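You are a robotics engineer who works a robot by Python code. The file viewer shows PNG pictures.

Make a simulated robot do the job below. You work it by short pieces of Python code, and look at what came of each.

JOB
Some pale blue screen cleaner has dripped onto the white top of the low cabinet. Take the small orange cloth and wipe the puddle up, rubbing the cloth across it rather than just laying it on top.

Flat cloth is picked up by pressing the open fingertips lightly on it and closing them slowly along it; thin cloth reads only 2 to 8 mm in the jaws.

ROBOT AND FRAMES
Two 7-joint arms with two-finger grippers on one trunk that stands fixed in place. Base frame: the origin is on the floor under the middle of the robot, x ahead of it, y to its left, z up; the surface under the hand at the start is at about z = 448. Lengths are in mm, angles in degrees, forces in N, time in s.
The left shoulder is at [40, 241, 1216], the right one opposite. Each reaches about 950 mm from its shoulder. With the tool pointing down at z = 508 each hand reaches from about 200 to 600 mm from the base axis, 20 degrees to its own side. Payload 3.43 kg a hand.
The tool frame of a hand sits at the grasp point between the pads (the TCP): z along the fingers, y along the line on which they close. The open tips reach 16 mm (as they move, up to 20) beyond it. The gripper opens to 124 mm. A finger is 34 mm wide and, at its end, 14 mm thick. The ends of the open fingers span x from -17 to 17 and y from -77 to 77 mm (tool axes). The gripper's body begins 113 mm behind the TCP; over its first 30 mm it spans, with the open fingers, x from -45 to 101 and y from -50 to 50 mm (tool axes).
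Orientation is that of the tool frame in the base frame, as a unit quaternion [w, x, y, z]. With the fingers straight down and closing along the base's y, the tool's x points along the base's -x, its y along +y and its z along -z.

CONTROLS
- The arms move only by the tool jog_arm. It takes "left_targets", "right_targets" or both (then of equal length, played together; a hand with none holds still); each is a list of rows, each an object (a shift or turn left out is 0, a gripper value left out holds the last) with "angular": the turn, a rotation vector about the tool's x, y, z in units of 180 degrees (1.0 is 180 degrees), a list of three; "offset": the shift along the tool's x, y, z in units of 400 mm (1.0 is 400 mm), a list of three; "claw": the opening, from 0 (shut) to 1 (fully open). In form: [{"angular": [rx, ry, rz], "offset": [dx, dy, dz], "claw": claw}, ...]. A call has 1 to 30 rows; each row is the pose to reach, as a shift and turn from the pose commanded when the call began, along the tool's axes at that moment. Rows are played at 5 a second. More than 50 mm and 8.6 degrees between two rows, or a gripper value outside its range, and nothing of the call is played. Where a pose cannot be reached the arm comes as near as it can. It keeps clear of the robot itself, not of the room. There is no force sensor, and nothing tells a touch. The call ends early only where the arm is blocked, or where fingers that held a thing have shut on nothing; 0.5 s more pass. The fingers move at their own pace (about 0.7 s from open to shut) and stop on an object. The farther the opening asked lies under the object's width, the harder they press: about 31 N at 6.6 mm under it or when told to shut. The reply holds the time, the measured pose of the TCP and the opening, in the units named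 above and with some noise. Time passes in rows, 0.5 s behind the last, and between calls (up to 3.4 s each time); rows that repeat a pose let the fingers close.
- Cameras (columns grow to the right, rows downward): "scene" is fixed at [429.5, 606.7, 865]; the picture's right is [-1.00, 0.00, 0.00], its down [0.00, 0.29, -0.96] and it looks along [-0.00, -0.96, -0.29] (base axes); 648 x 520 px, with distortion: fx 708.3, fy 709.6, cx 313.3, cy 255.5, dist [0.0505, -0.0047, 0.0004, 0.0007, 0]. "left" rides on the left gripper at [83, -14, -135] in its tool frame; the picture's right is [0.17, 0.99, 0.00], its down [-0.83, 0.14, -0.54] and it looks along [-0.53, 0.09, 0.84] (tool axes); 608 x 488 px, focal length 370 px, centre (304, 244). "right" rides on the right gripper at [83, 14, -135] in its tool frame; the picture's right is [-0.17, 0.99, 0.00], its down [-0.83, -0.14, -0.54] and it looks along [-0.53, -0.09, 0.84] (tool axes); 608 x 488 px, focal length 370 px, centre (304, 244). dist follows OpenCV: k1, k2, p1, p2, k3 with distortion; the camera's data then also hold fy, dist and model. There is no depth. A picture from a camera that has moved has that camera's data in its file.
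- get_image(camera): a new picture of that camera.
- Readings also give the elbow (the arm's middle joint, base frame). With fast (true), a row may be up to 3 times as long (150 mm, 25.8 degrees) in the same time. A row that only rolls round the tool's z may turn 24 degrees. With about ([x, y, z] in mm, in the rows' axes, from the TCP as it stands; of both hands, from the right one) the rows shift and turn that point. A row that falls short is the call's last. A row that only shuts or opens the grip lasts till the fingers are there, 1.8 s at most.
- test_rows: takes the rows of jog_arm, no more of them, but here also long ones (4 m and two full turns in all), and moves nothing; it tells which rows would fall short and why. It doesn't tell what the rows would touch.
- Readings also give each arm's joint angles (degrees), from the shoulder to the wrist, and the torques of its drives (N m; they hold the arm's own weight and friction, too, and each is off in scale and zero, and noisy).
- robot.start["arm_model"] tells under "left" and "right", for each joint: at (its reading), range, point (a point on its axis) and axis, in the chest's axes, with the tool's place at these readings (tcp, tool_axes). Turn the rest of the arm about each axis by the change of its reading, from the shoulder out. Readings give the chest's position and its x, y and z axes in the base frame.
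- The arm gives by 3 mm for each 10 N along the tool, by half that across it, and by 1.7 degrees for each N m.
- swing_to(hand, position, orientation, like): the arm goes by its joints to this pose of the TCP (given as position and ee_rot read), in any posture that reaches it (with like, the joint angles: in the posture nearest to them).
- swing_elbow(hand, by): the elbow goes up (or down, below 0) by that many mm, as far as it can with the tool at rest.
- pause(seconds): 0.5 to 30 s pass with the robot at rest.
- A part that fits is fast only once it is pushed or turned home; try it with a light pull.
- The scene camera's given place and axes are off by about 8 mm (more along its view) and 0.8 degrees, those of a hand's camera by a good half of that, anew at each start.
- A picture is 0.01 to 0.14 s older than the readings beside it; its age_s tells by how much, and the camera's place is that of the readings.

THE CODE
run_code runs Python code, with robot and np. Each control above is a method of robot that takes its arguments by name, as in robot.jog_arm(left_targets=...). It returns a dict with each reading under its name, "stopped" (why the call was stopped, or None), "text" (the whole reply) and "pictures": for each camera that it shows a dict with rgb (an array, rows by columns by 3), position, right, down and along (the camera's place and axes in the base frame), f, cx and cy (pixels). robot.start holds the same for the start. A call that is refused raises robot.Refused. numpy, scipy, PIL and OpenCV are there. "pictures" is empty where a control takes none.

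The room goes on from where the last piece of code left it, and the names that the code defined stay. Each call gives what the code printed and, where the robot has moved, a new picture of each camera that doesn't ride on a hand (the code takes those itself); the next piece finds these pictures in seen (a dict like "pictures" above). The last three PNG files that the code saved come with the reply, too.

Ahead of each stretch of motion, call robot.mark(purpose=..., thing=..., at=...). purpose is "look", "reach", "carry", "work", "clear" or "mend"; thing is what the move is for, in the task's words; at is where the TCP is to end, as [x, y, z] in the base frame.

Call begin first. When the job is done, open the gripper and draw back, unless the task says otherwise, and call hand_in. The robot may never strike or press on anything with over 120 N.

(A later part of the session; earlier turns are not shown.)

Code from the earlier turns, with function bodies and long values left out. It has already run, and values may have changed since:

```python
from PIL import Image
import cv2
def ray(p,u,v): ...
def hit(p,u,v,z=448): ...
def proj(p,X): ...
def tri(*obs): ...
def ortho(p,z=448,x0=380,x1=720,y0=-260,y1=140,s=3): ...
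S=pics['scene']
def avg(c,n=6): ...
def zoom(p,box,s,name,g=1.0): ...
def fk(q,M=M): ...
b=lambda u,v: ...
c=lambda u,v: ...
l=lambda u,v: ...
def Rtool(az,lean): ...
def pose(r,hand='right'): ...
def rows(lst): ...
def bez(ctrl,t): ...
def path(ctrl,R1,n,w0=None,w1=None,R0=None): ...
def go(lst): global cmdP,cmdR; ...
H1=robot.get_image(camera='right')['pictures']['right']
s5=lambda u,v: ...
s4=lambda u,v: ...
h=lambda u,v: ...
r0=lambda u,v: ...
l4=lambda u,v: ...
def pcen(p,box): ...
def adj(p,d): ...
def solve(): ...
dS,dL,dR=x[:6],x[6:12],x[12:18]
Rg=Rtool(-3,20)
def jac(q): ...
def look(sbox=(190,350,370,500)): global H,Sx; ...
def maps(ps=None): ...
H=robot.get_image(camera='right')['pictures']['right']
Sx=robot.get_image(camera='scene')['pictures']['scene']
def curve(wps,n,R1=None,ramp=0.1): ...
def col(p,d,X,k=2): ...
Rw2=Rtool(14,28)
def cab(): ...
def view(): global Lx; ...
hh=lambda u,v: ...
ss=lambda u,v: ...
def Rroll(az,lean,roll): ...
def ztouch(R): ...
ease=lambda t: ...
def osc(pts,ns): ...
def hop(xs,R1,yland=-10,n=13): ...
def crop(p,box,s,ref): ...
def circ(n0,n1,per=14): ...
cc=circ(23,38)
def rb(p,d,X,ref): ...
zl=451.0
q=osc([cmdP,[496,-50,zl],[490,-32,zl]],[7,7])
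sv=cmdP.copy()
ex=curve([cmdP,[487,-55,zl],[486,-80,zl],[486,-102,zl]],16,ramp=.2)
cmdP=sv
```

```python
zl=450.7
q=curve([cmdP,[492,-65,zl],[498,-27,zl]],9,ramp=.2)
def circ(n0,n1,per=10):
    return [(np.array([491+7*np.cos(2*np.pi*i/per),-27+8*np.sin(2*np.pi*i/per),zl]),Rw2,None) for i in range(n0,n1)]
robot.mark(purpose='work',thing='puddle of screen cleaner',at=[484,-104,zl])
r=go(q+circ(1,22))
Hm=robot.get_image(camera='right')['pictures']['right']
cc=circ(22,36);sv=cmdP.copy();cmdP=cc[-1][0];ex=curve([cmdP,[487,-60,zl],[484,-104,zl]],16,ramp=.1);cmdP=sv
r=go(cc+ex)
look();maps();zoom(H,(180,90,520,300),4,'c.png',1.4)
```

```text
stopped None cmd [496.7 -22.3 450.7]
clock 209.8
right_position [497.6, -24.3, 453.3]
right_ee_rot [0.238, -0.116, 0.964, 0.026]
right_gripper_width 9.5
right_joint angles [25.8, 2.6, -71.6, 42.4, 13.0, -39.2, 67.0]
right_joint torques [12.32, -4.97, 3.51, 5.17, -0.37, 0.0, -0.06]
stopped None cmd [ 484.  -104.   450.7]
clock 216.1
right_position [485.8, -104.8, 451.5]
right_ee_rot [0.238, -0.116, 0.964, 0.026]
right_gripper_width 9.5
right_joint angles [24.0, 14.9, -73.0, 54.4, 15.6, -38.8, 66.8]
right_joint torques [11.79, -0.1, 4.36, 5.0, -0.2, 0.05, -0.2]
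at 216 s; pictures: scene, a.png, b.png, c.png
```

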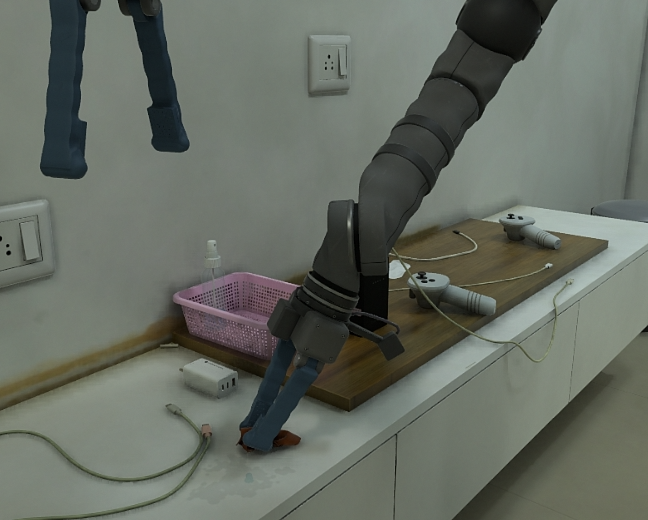

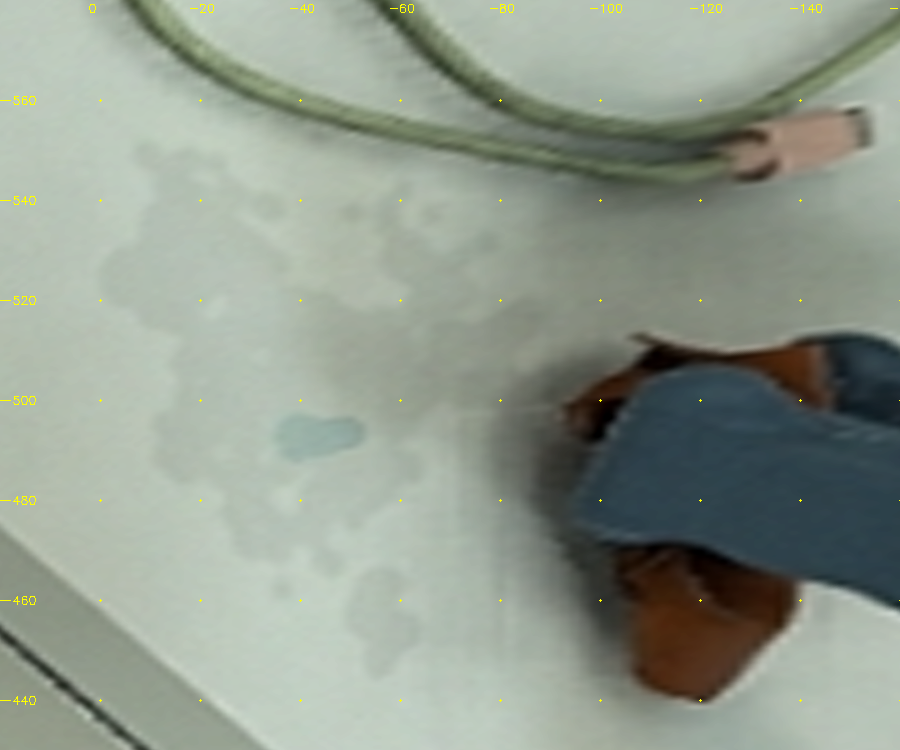

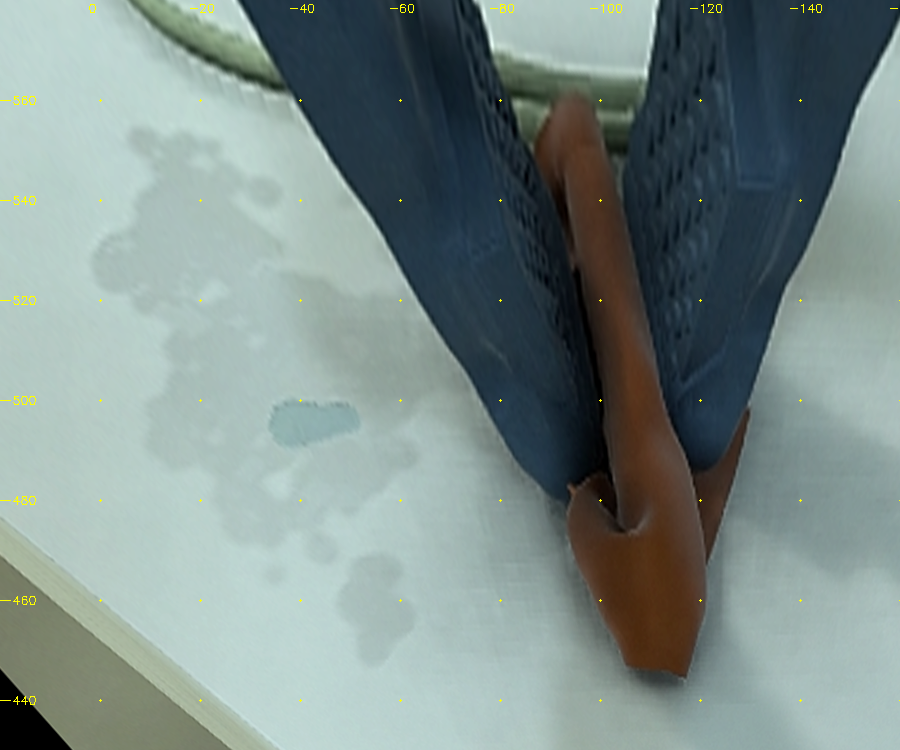

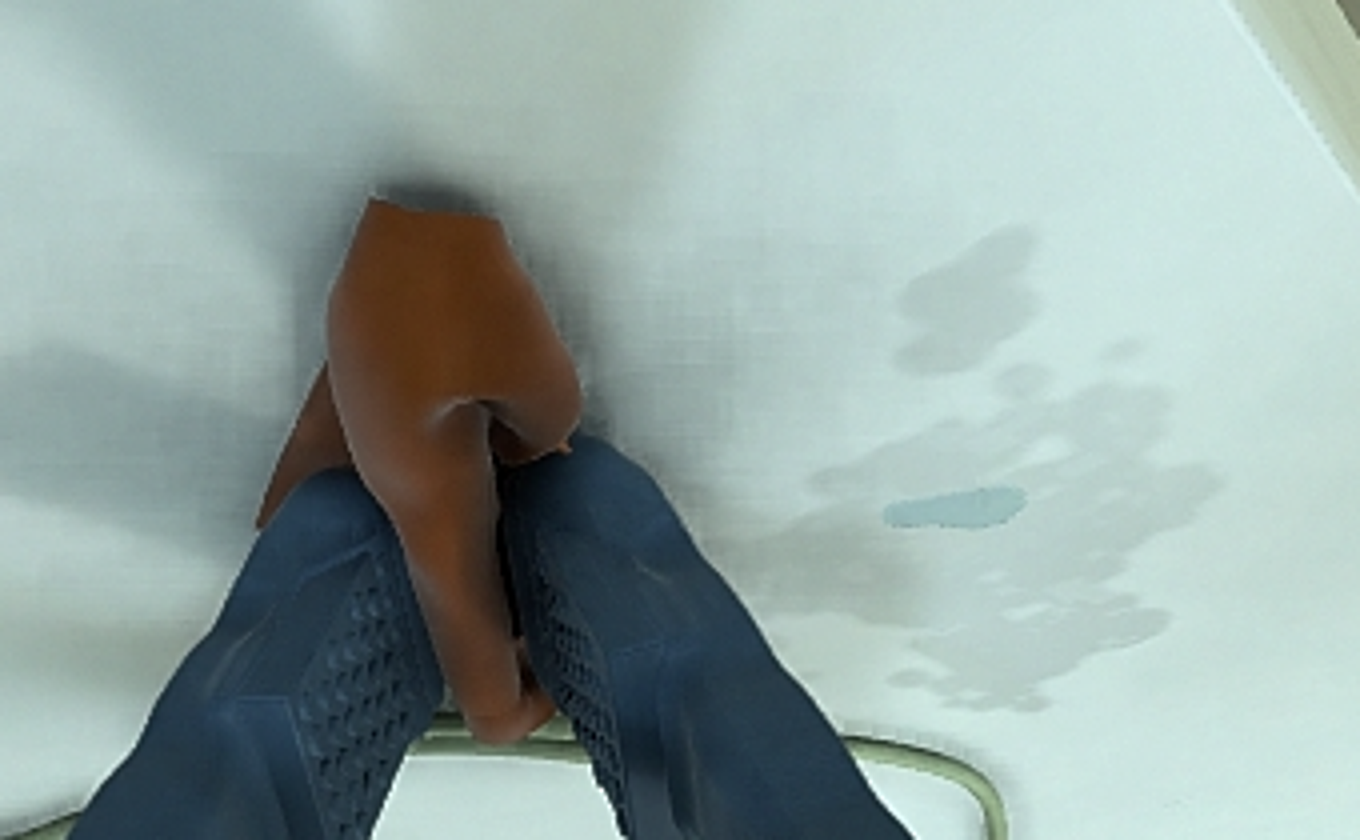

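```python
zl=450.7
q1=osc([cmdP,[503,-20,zl],[499,-55,zl],[497,-18,zl]],[13,8,9])
q2=osc([q1[-1],[503,-55,zl],[507,-20,zl]],[7,7]);sv=cmdP.copy();cmdP=q2[-1];ex=curve([cmdP,[501,-55,zl],[486,-104,zl]],16,ramp=.2);cmdP=sv
robot.mark(purpose='work',thing='puddle of screen cleaner',at=[486,-104,zl])
r=go([(p,Rw2,None) for p in q1])
r=go([(p,Rw2,None) for p in q2]+ex)
look();maps();zoom(H,(180,90,520,300),4,'c.png',1.4)
```

```text
stopped None cmd [497.  -18.  450.7]
clock 222.5
right_position [498.1, -18.5, 452.3]
right_ee_rot [0.238, -0.116, 0.964, 0.026]
right_gripper_width 9.5
right_joint angles [26.4, 1.7, -72.6, 41.0, 13.0, -38.7, 67.7]
right_joint torques [13.15, -5.02, 3.14, 5.12, -0.38, 0.06, -0.12]
stopped None cmd [ 486.  -104.   450.7]
clock 228.8
right_position [486.4, -105.4, 451.9]
right_ee_rot [0.238, -0.116, 0.964, 0.026]
right_gripper_width 9.5
right_joint angles [23.7, 14.6, -71.8, 54.0, 15.7, -38.6, 65.4]
right_joint torques [11.78, 0.0, 4.44, 5.2, -0.21, 0.05, -0.18]
at 229 s; pictures: scene, a.png, b.png, c.png
```

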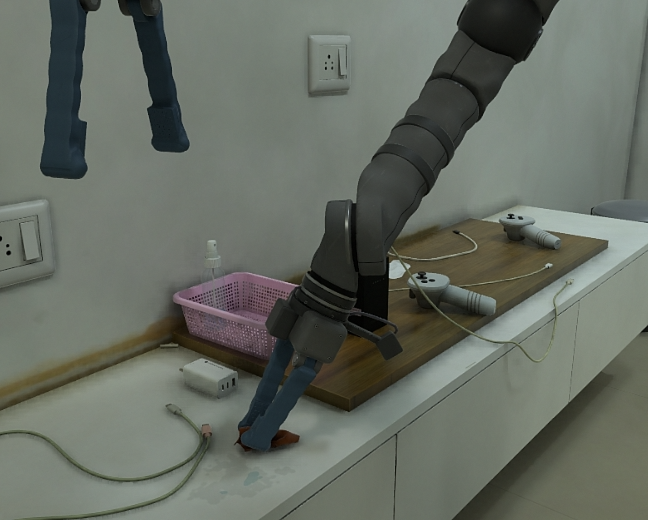

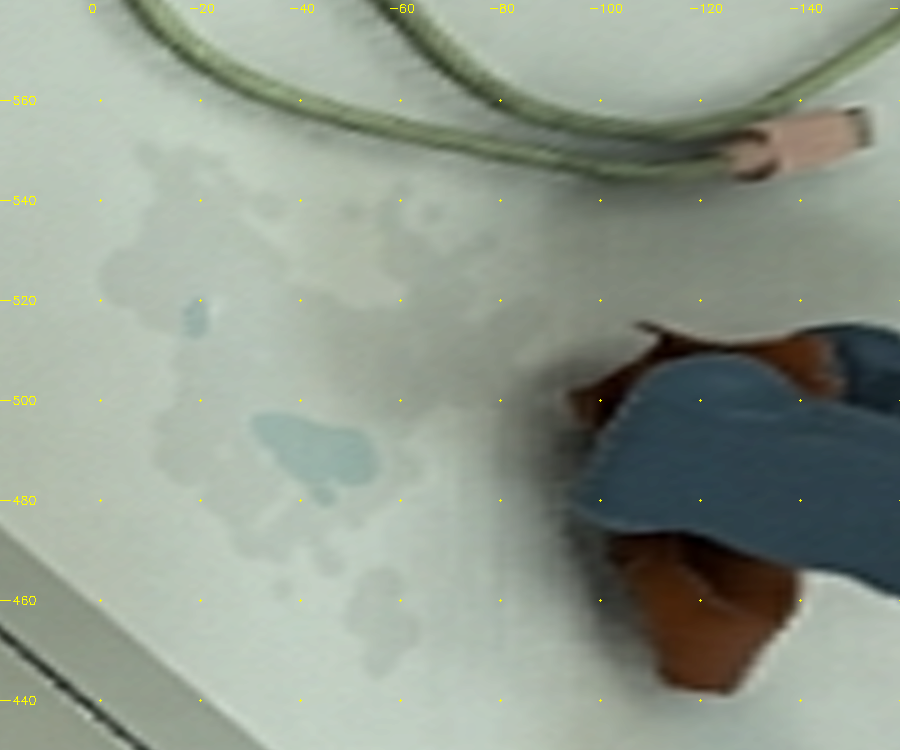

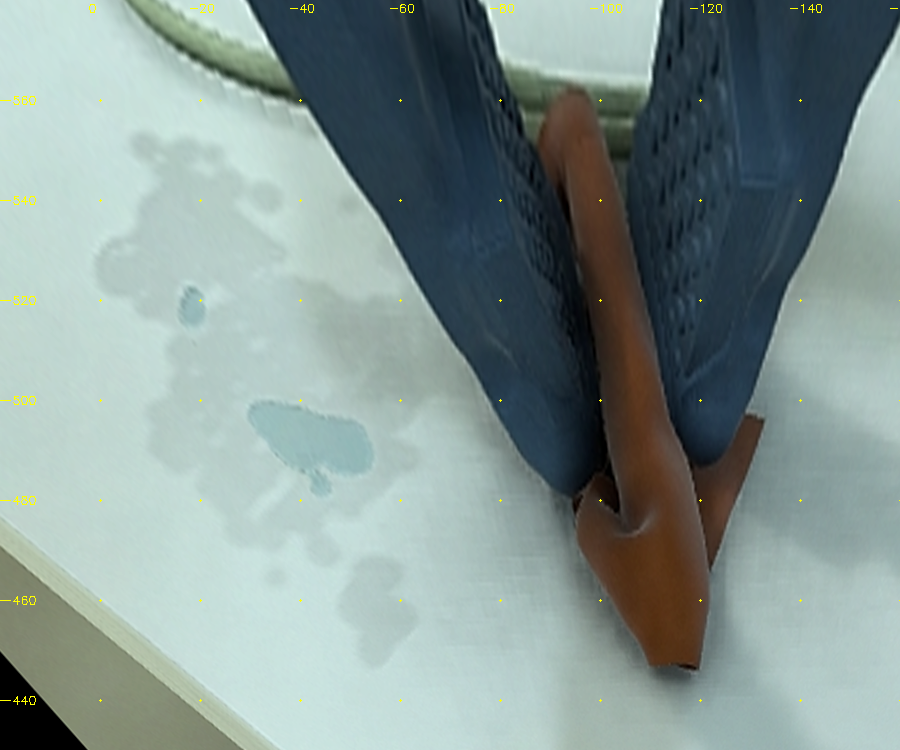

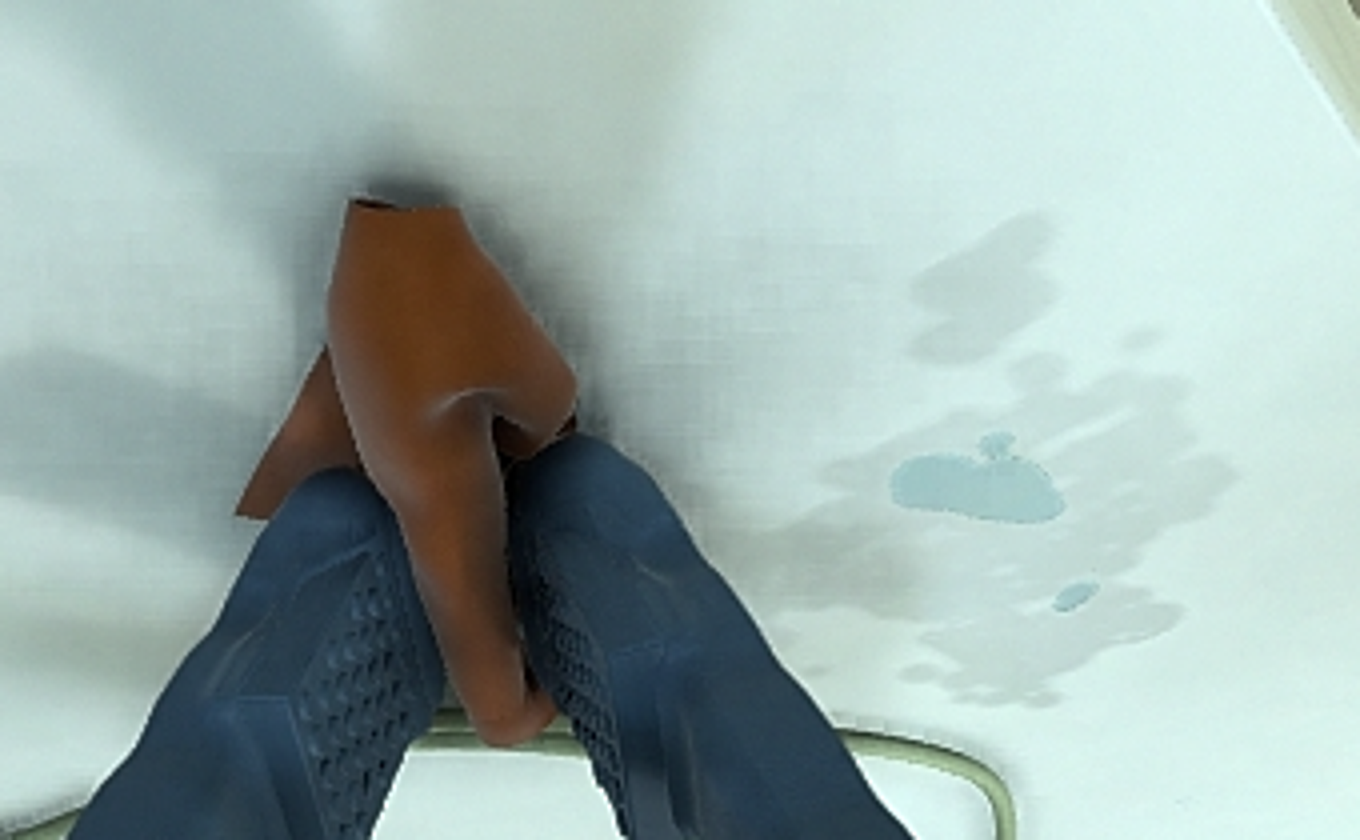

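```python
zl=451.8
q=curve([cmdP,[490,-65,zl],[495,-30,zl]],11,ramp=.2)
def circ(n0,n1,per=14):
    return [(np.array([489+6*np.cos(2*np.pi*i/per),-30+8*np.sin(2*np.pi*i/per),zl]),Rw2,None) for i in range(n0,n1)]
robot.mark(purpose='work',thing='puddle of screen cleaner',at=[484,-95,zl])
r=go(q+circ(1,20))
r=go(circ(20,50))
r=go(curve([cmdP,[487,-55,zl],[484,-95,zl]],28,ramp=.1))
look();maps();zoom(H,(180,90,520,300),4,'c.png',1.4)
```

```text
stopped None cmd [485.3 -23.7 451.8]
clock 235.2
right_position [485.3, -23.8, 453.4]
right_ee_rot [0.238, -0.116, 0.964, 0.026]
right_gripper_width 9.5
right_joint angles [24.8, 4.1, -72.5, 45.8, 12.2, -41.0, 69.4]
right_joint torques [12.96, -3.72, 3.2, 5.65, -0.23, -0.02, -0.15]
stopped None cmd [483.  -30.  451.8]
clock 241.6
right_position [481.9, -30.8, 451.9]
right_ee_rot [0.238, -0.116, 0.964, 0.026]
right_gripper_width 9.5
right_joint angles [23.9, 5.0, -70.9, 47.0, 11.7, -41.2, 68.4]
right_joint torques [11.78, -3.28, 3.36, 5.67, -0.24, -0.05, -0.17]
stopped None cmd [484.  -95.  451.8]
clock 247.4
right_position [484.0, -95.1, 452.7]
right_ee_rot [0.238, -0.116, 0.964, 0.026]
right_gripper_width 9.5
right_joint angles [23.9, 13.9, -72.6, 54.1, 15.3, -39.6, 66.9]
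right_joint torques [11.8, -0.83, 4.41, 5.59, -0.21, 0.11, -0.16]
at 247 s; pictures: scene, a.png, b.png, c.png
```

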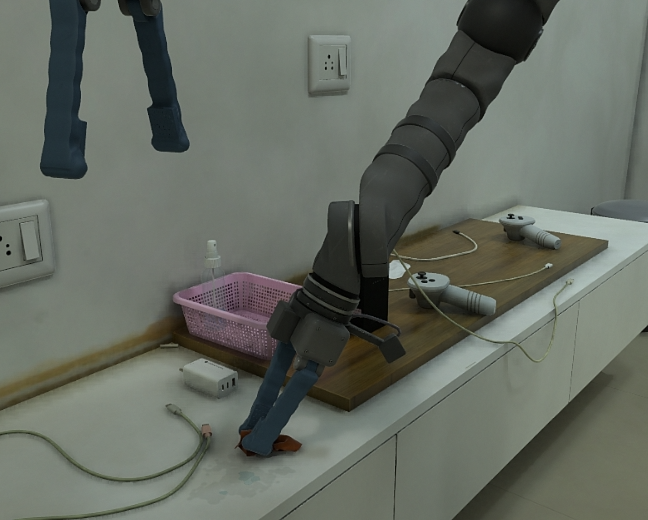

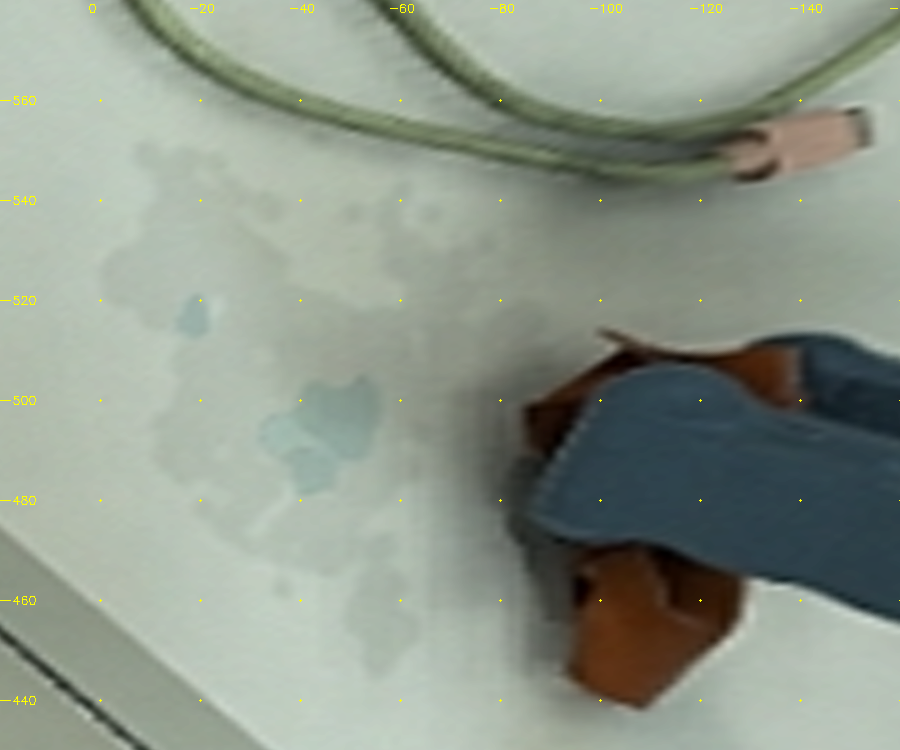

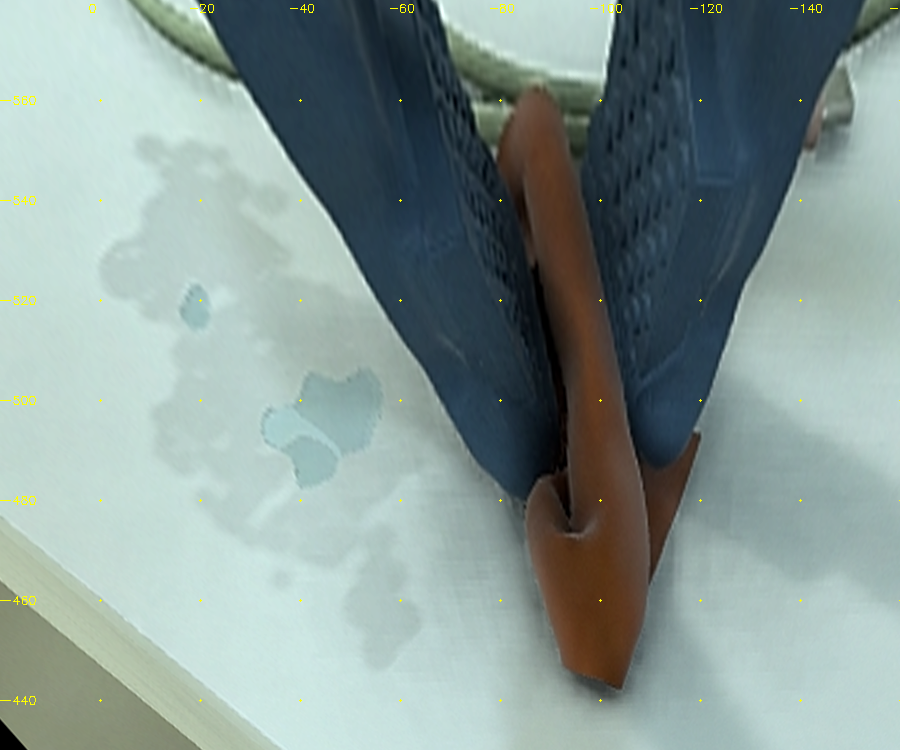

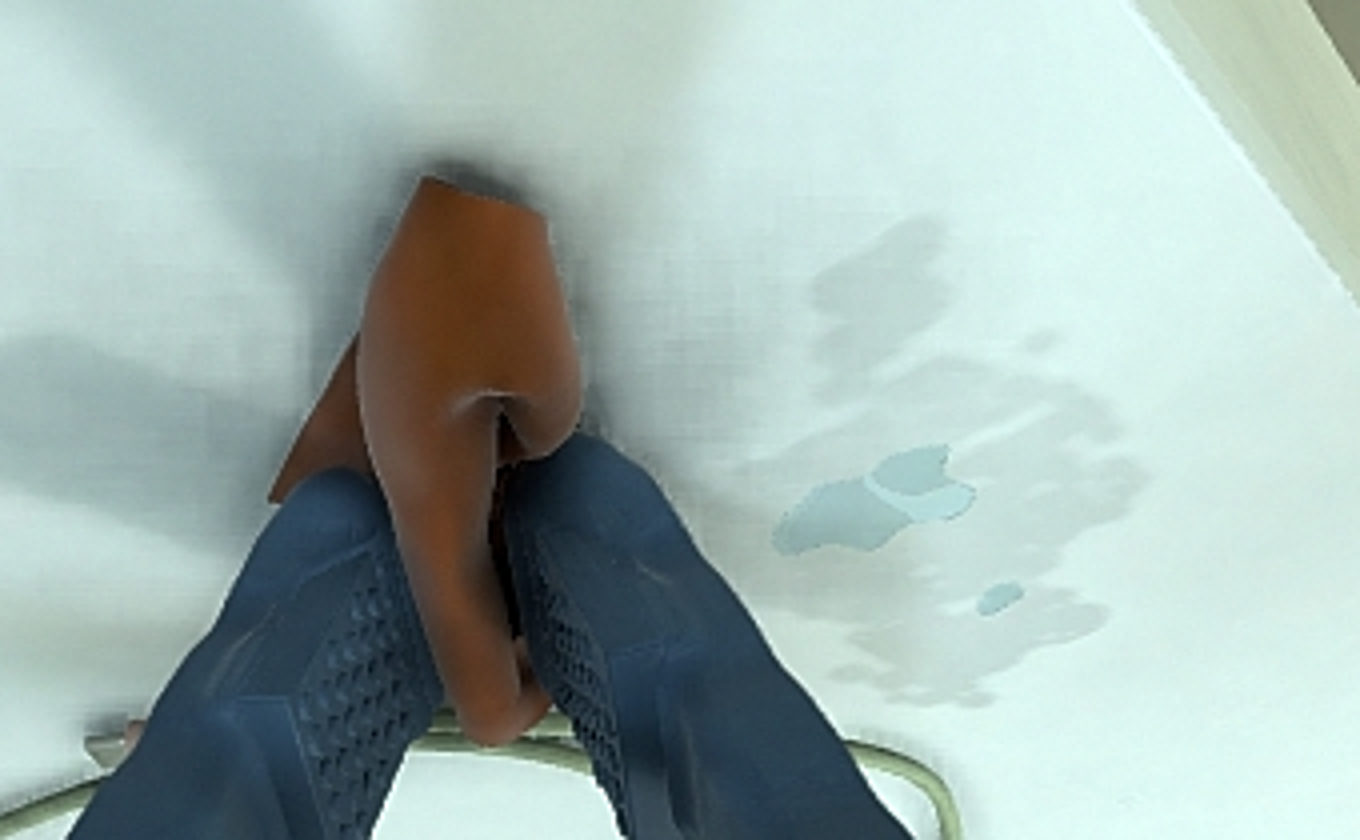

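```python
robot.mark(purpose='carry',thing='small orange cloth',at=[458,-143,451.5])
r=go(path([cmdP,[475,-125,452],[458,-143,451.5]],Rg,9))
robot.mark(purpose='clear',thing='small orange cloth',at=[420,-160,570])
G=cmdP.copy()
r=go([(G+[0,0,.5],Rg,20),(G+[0,0,1.5],Rg,32),(G+[0,0,3],Rg,44),(G+[0,0,6],Rg,50)]+path([G+[0,0,6],[456,-143,500],[420,-160,570]],Rtool(5,20),10,50,70))
look((150,350,370,520));
Lx=robot.get_image(camera='left')['pictures']['left'];cab()
zoom(H,(200,50,520,260),4,'a.png',1.4)
```

```text
stopped None cmd [ 458.  -143.   451.5]
clock 249.5
right_position [457.8, -143.4, 452.6]
right_ee_rot [0.172, 0.025, 0.985, -0.005]
right_gripper_width 9.5
right_joint angles [20.9, 16.8, -66.0, 59.8, 24.4, -53.9, 76.7]
right_joint torques [12.31, 0.67, 3.66, 5.54, -0.25, -0.16, -0.13]
stopped None cmd [ 420. -160.  570.]
clock 253.5
right_position [418.3, -160.4, 571.8]
right_ee_rot [0.175, -0.041, 0.984, 0.007]
right_gripper_width 68.2
right_joint angles [16.6, 33.3, -63.3, 96.2, 33.9, -74.6, 78.3]
right_joint torques [9.23, 4.54, 6.39, 7.29, -0.33, -0.18, -0.06]
at 253 s; pictures: scene, b.png, d.png, a.png
```

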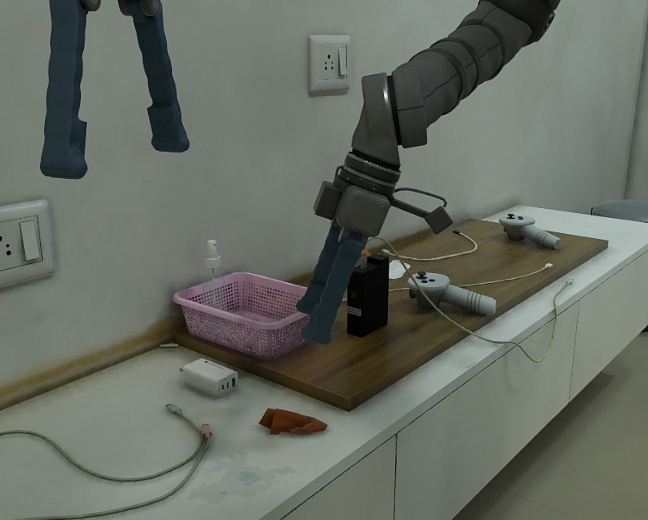

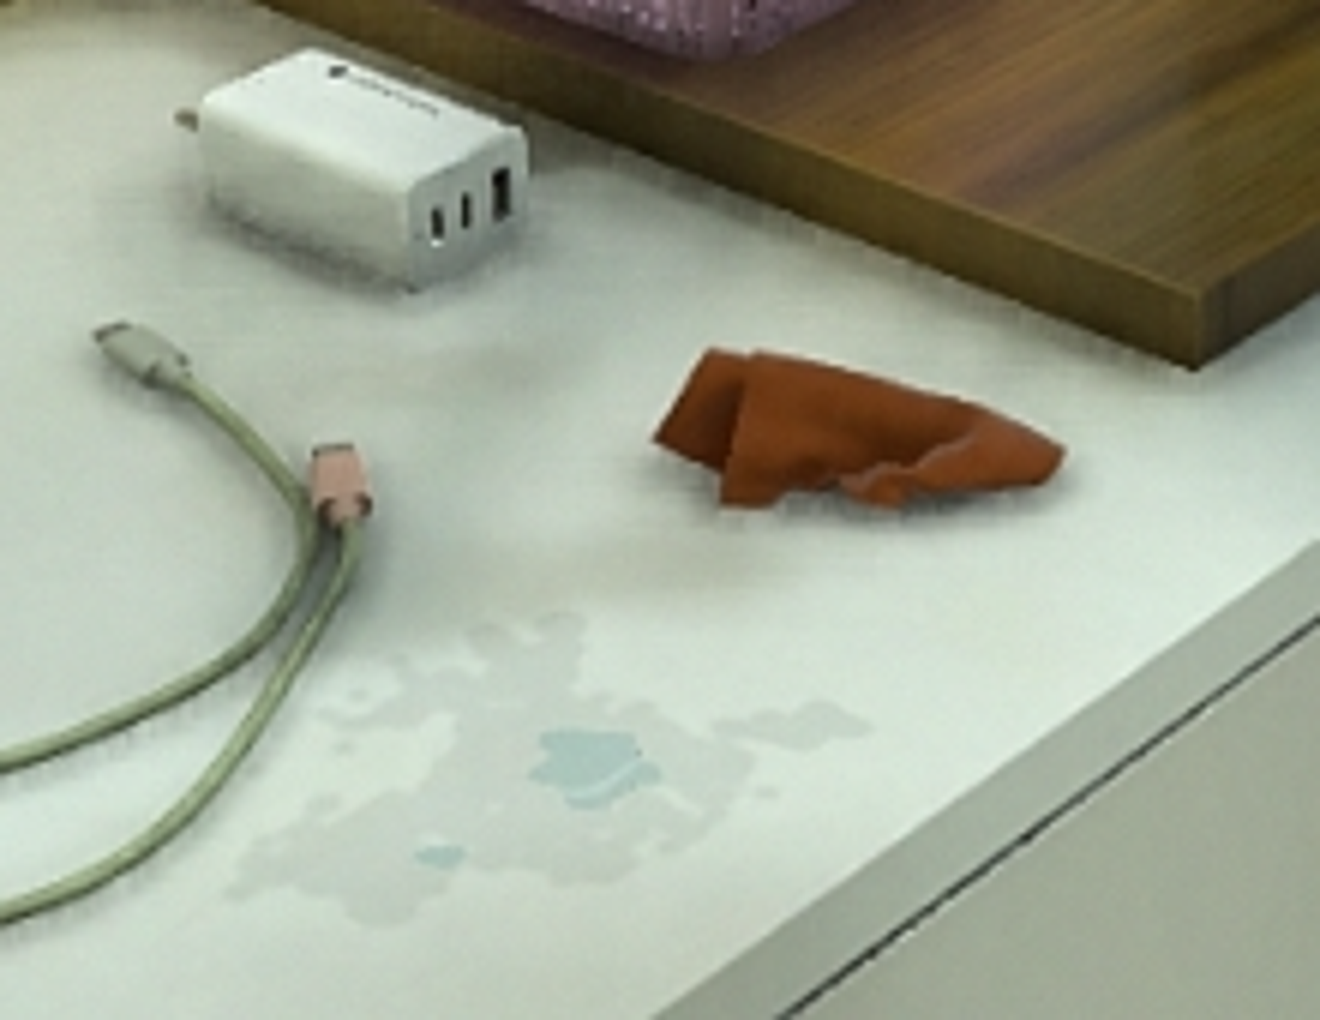

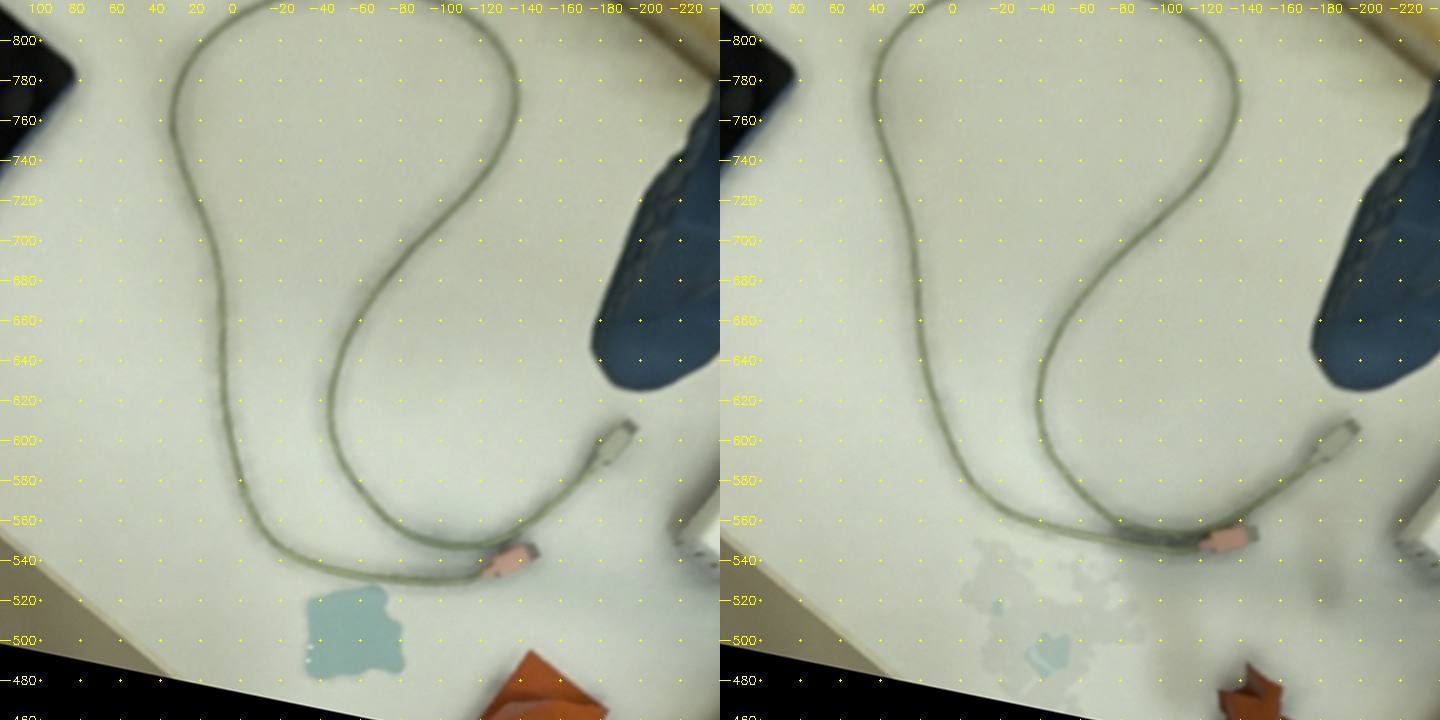

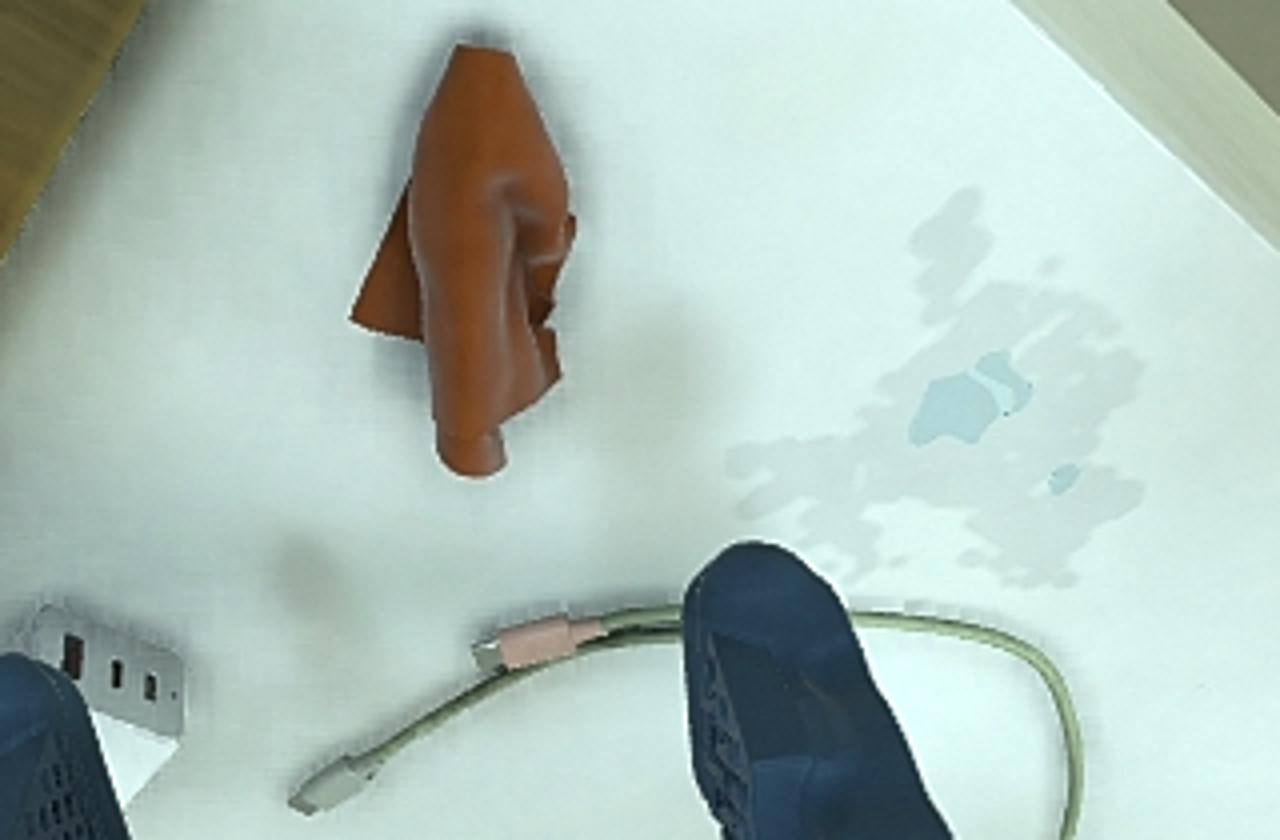

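```python
Ha=H
robot.pause(seconds=30)
H=robot.get_image(camera='right')['pictures']['right']
def areas(p):
    xs=np.arange(560,430,-.5);ys=np.arange(10,-100,-.5);X,Y=np.meshgrid(xs,ys,indexing='ij')
    uv=proj(adj(p,dR),np.stack([X,Y,np.full_like(X,430.3)],-1)).astype(np.float32)
    im=cv2.GaussianBlur(cv2.remap(p['rgb'],uv[...,0],uv[...,1],cv2.INTER_LINEAR).astype(float),(0,0),1)
    t=np.log((im[...,2]+1)/(im[...,0]+1));t-=np.median(t);m=(t>.05)&(im[...,1]>100)
    return m.sum()/4,t[m].mean().round(3) if m.any() else 0,im
res=[areas(p) for p in (H1,Ha,H)];print([q[:2] for q in res])
Image.fromarray(np.clip((np.hstack([q[2] for q in res])-90)*2.6,0,255).astype(np.uint8)).resize((1320,520),Image.BICUBIC).save('a.png')
```

```text
[(np.float64(1992.25), np.float64(0.185)), (np.float64(403.75), np.float64(0.084)), (np.float64(400.25), np.float64(0.082))]
at 283 s; pictures: scene, a.png
```

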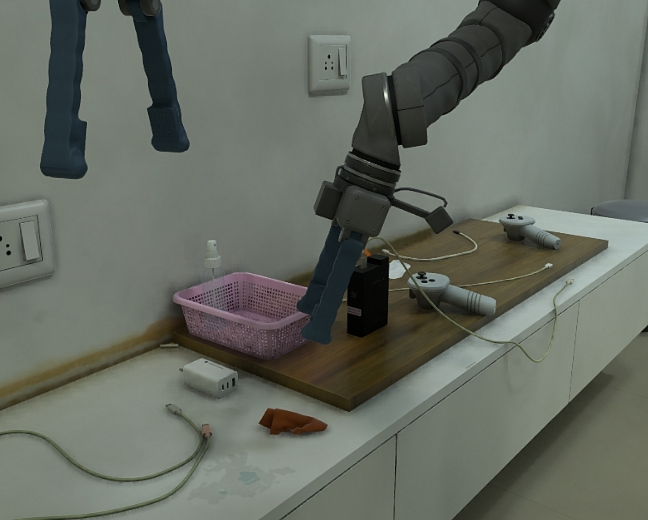

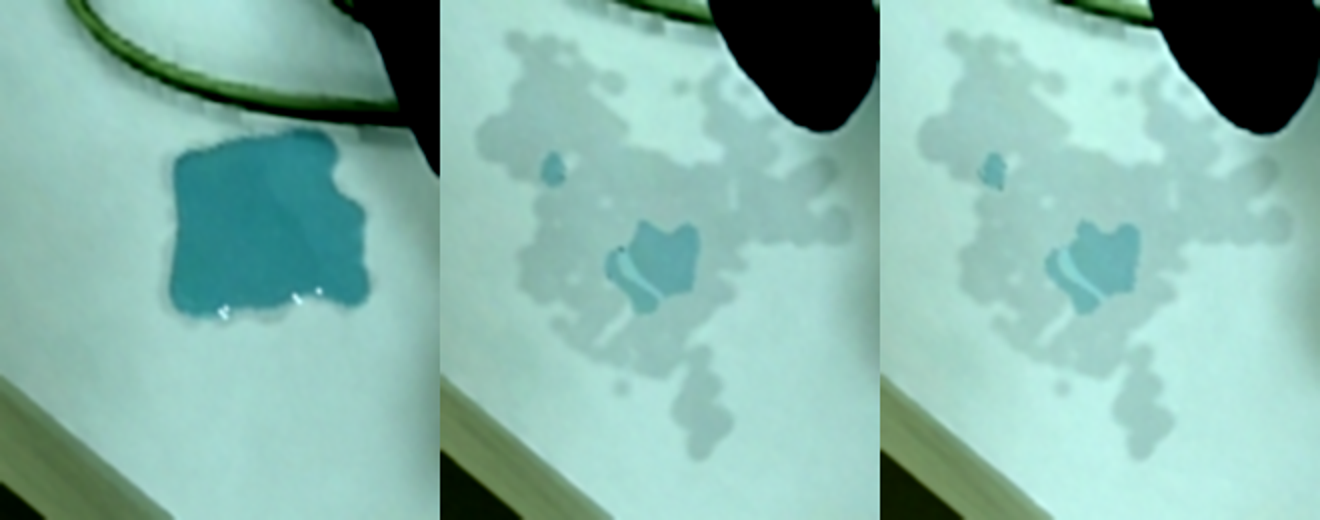

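Request:
hand_in()

```text
Handed in.
```

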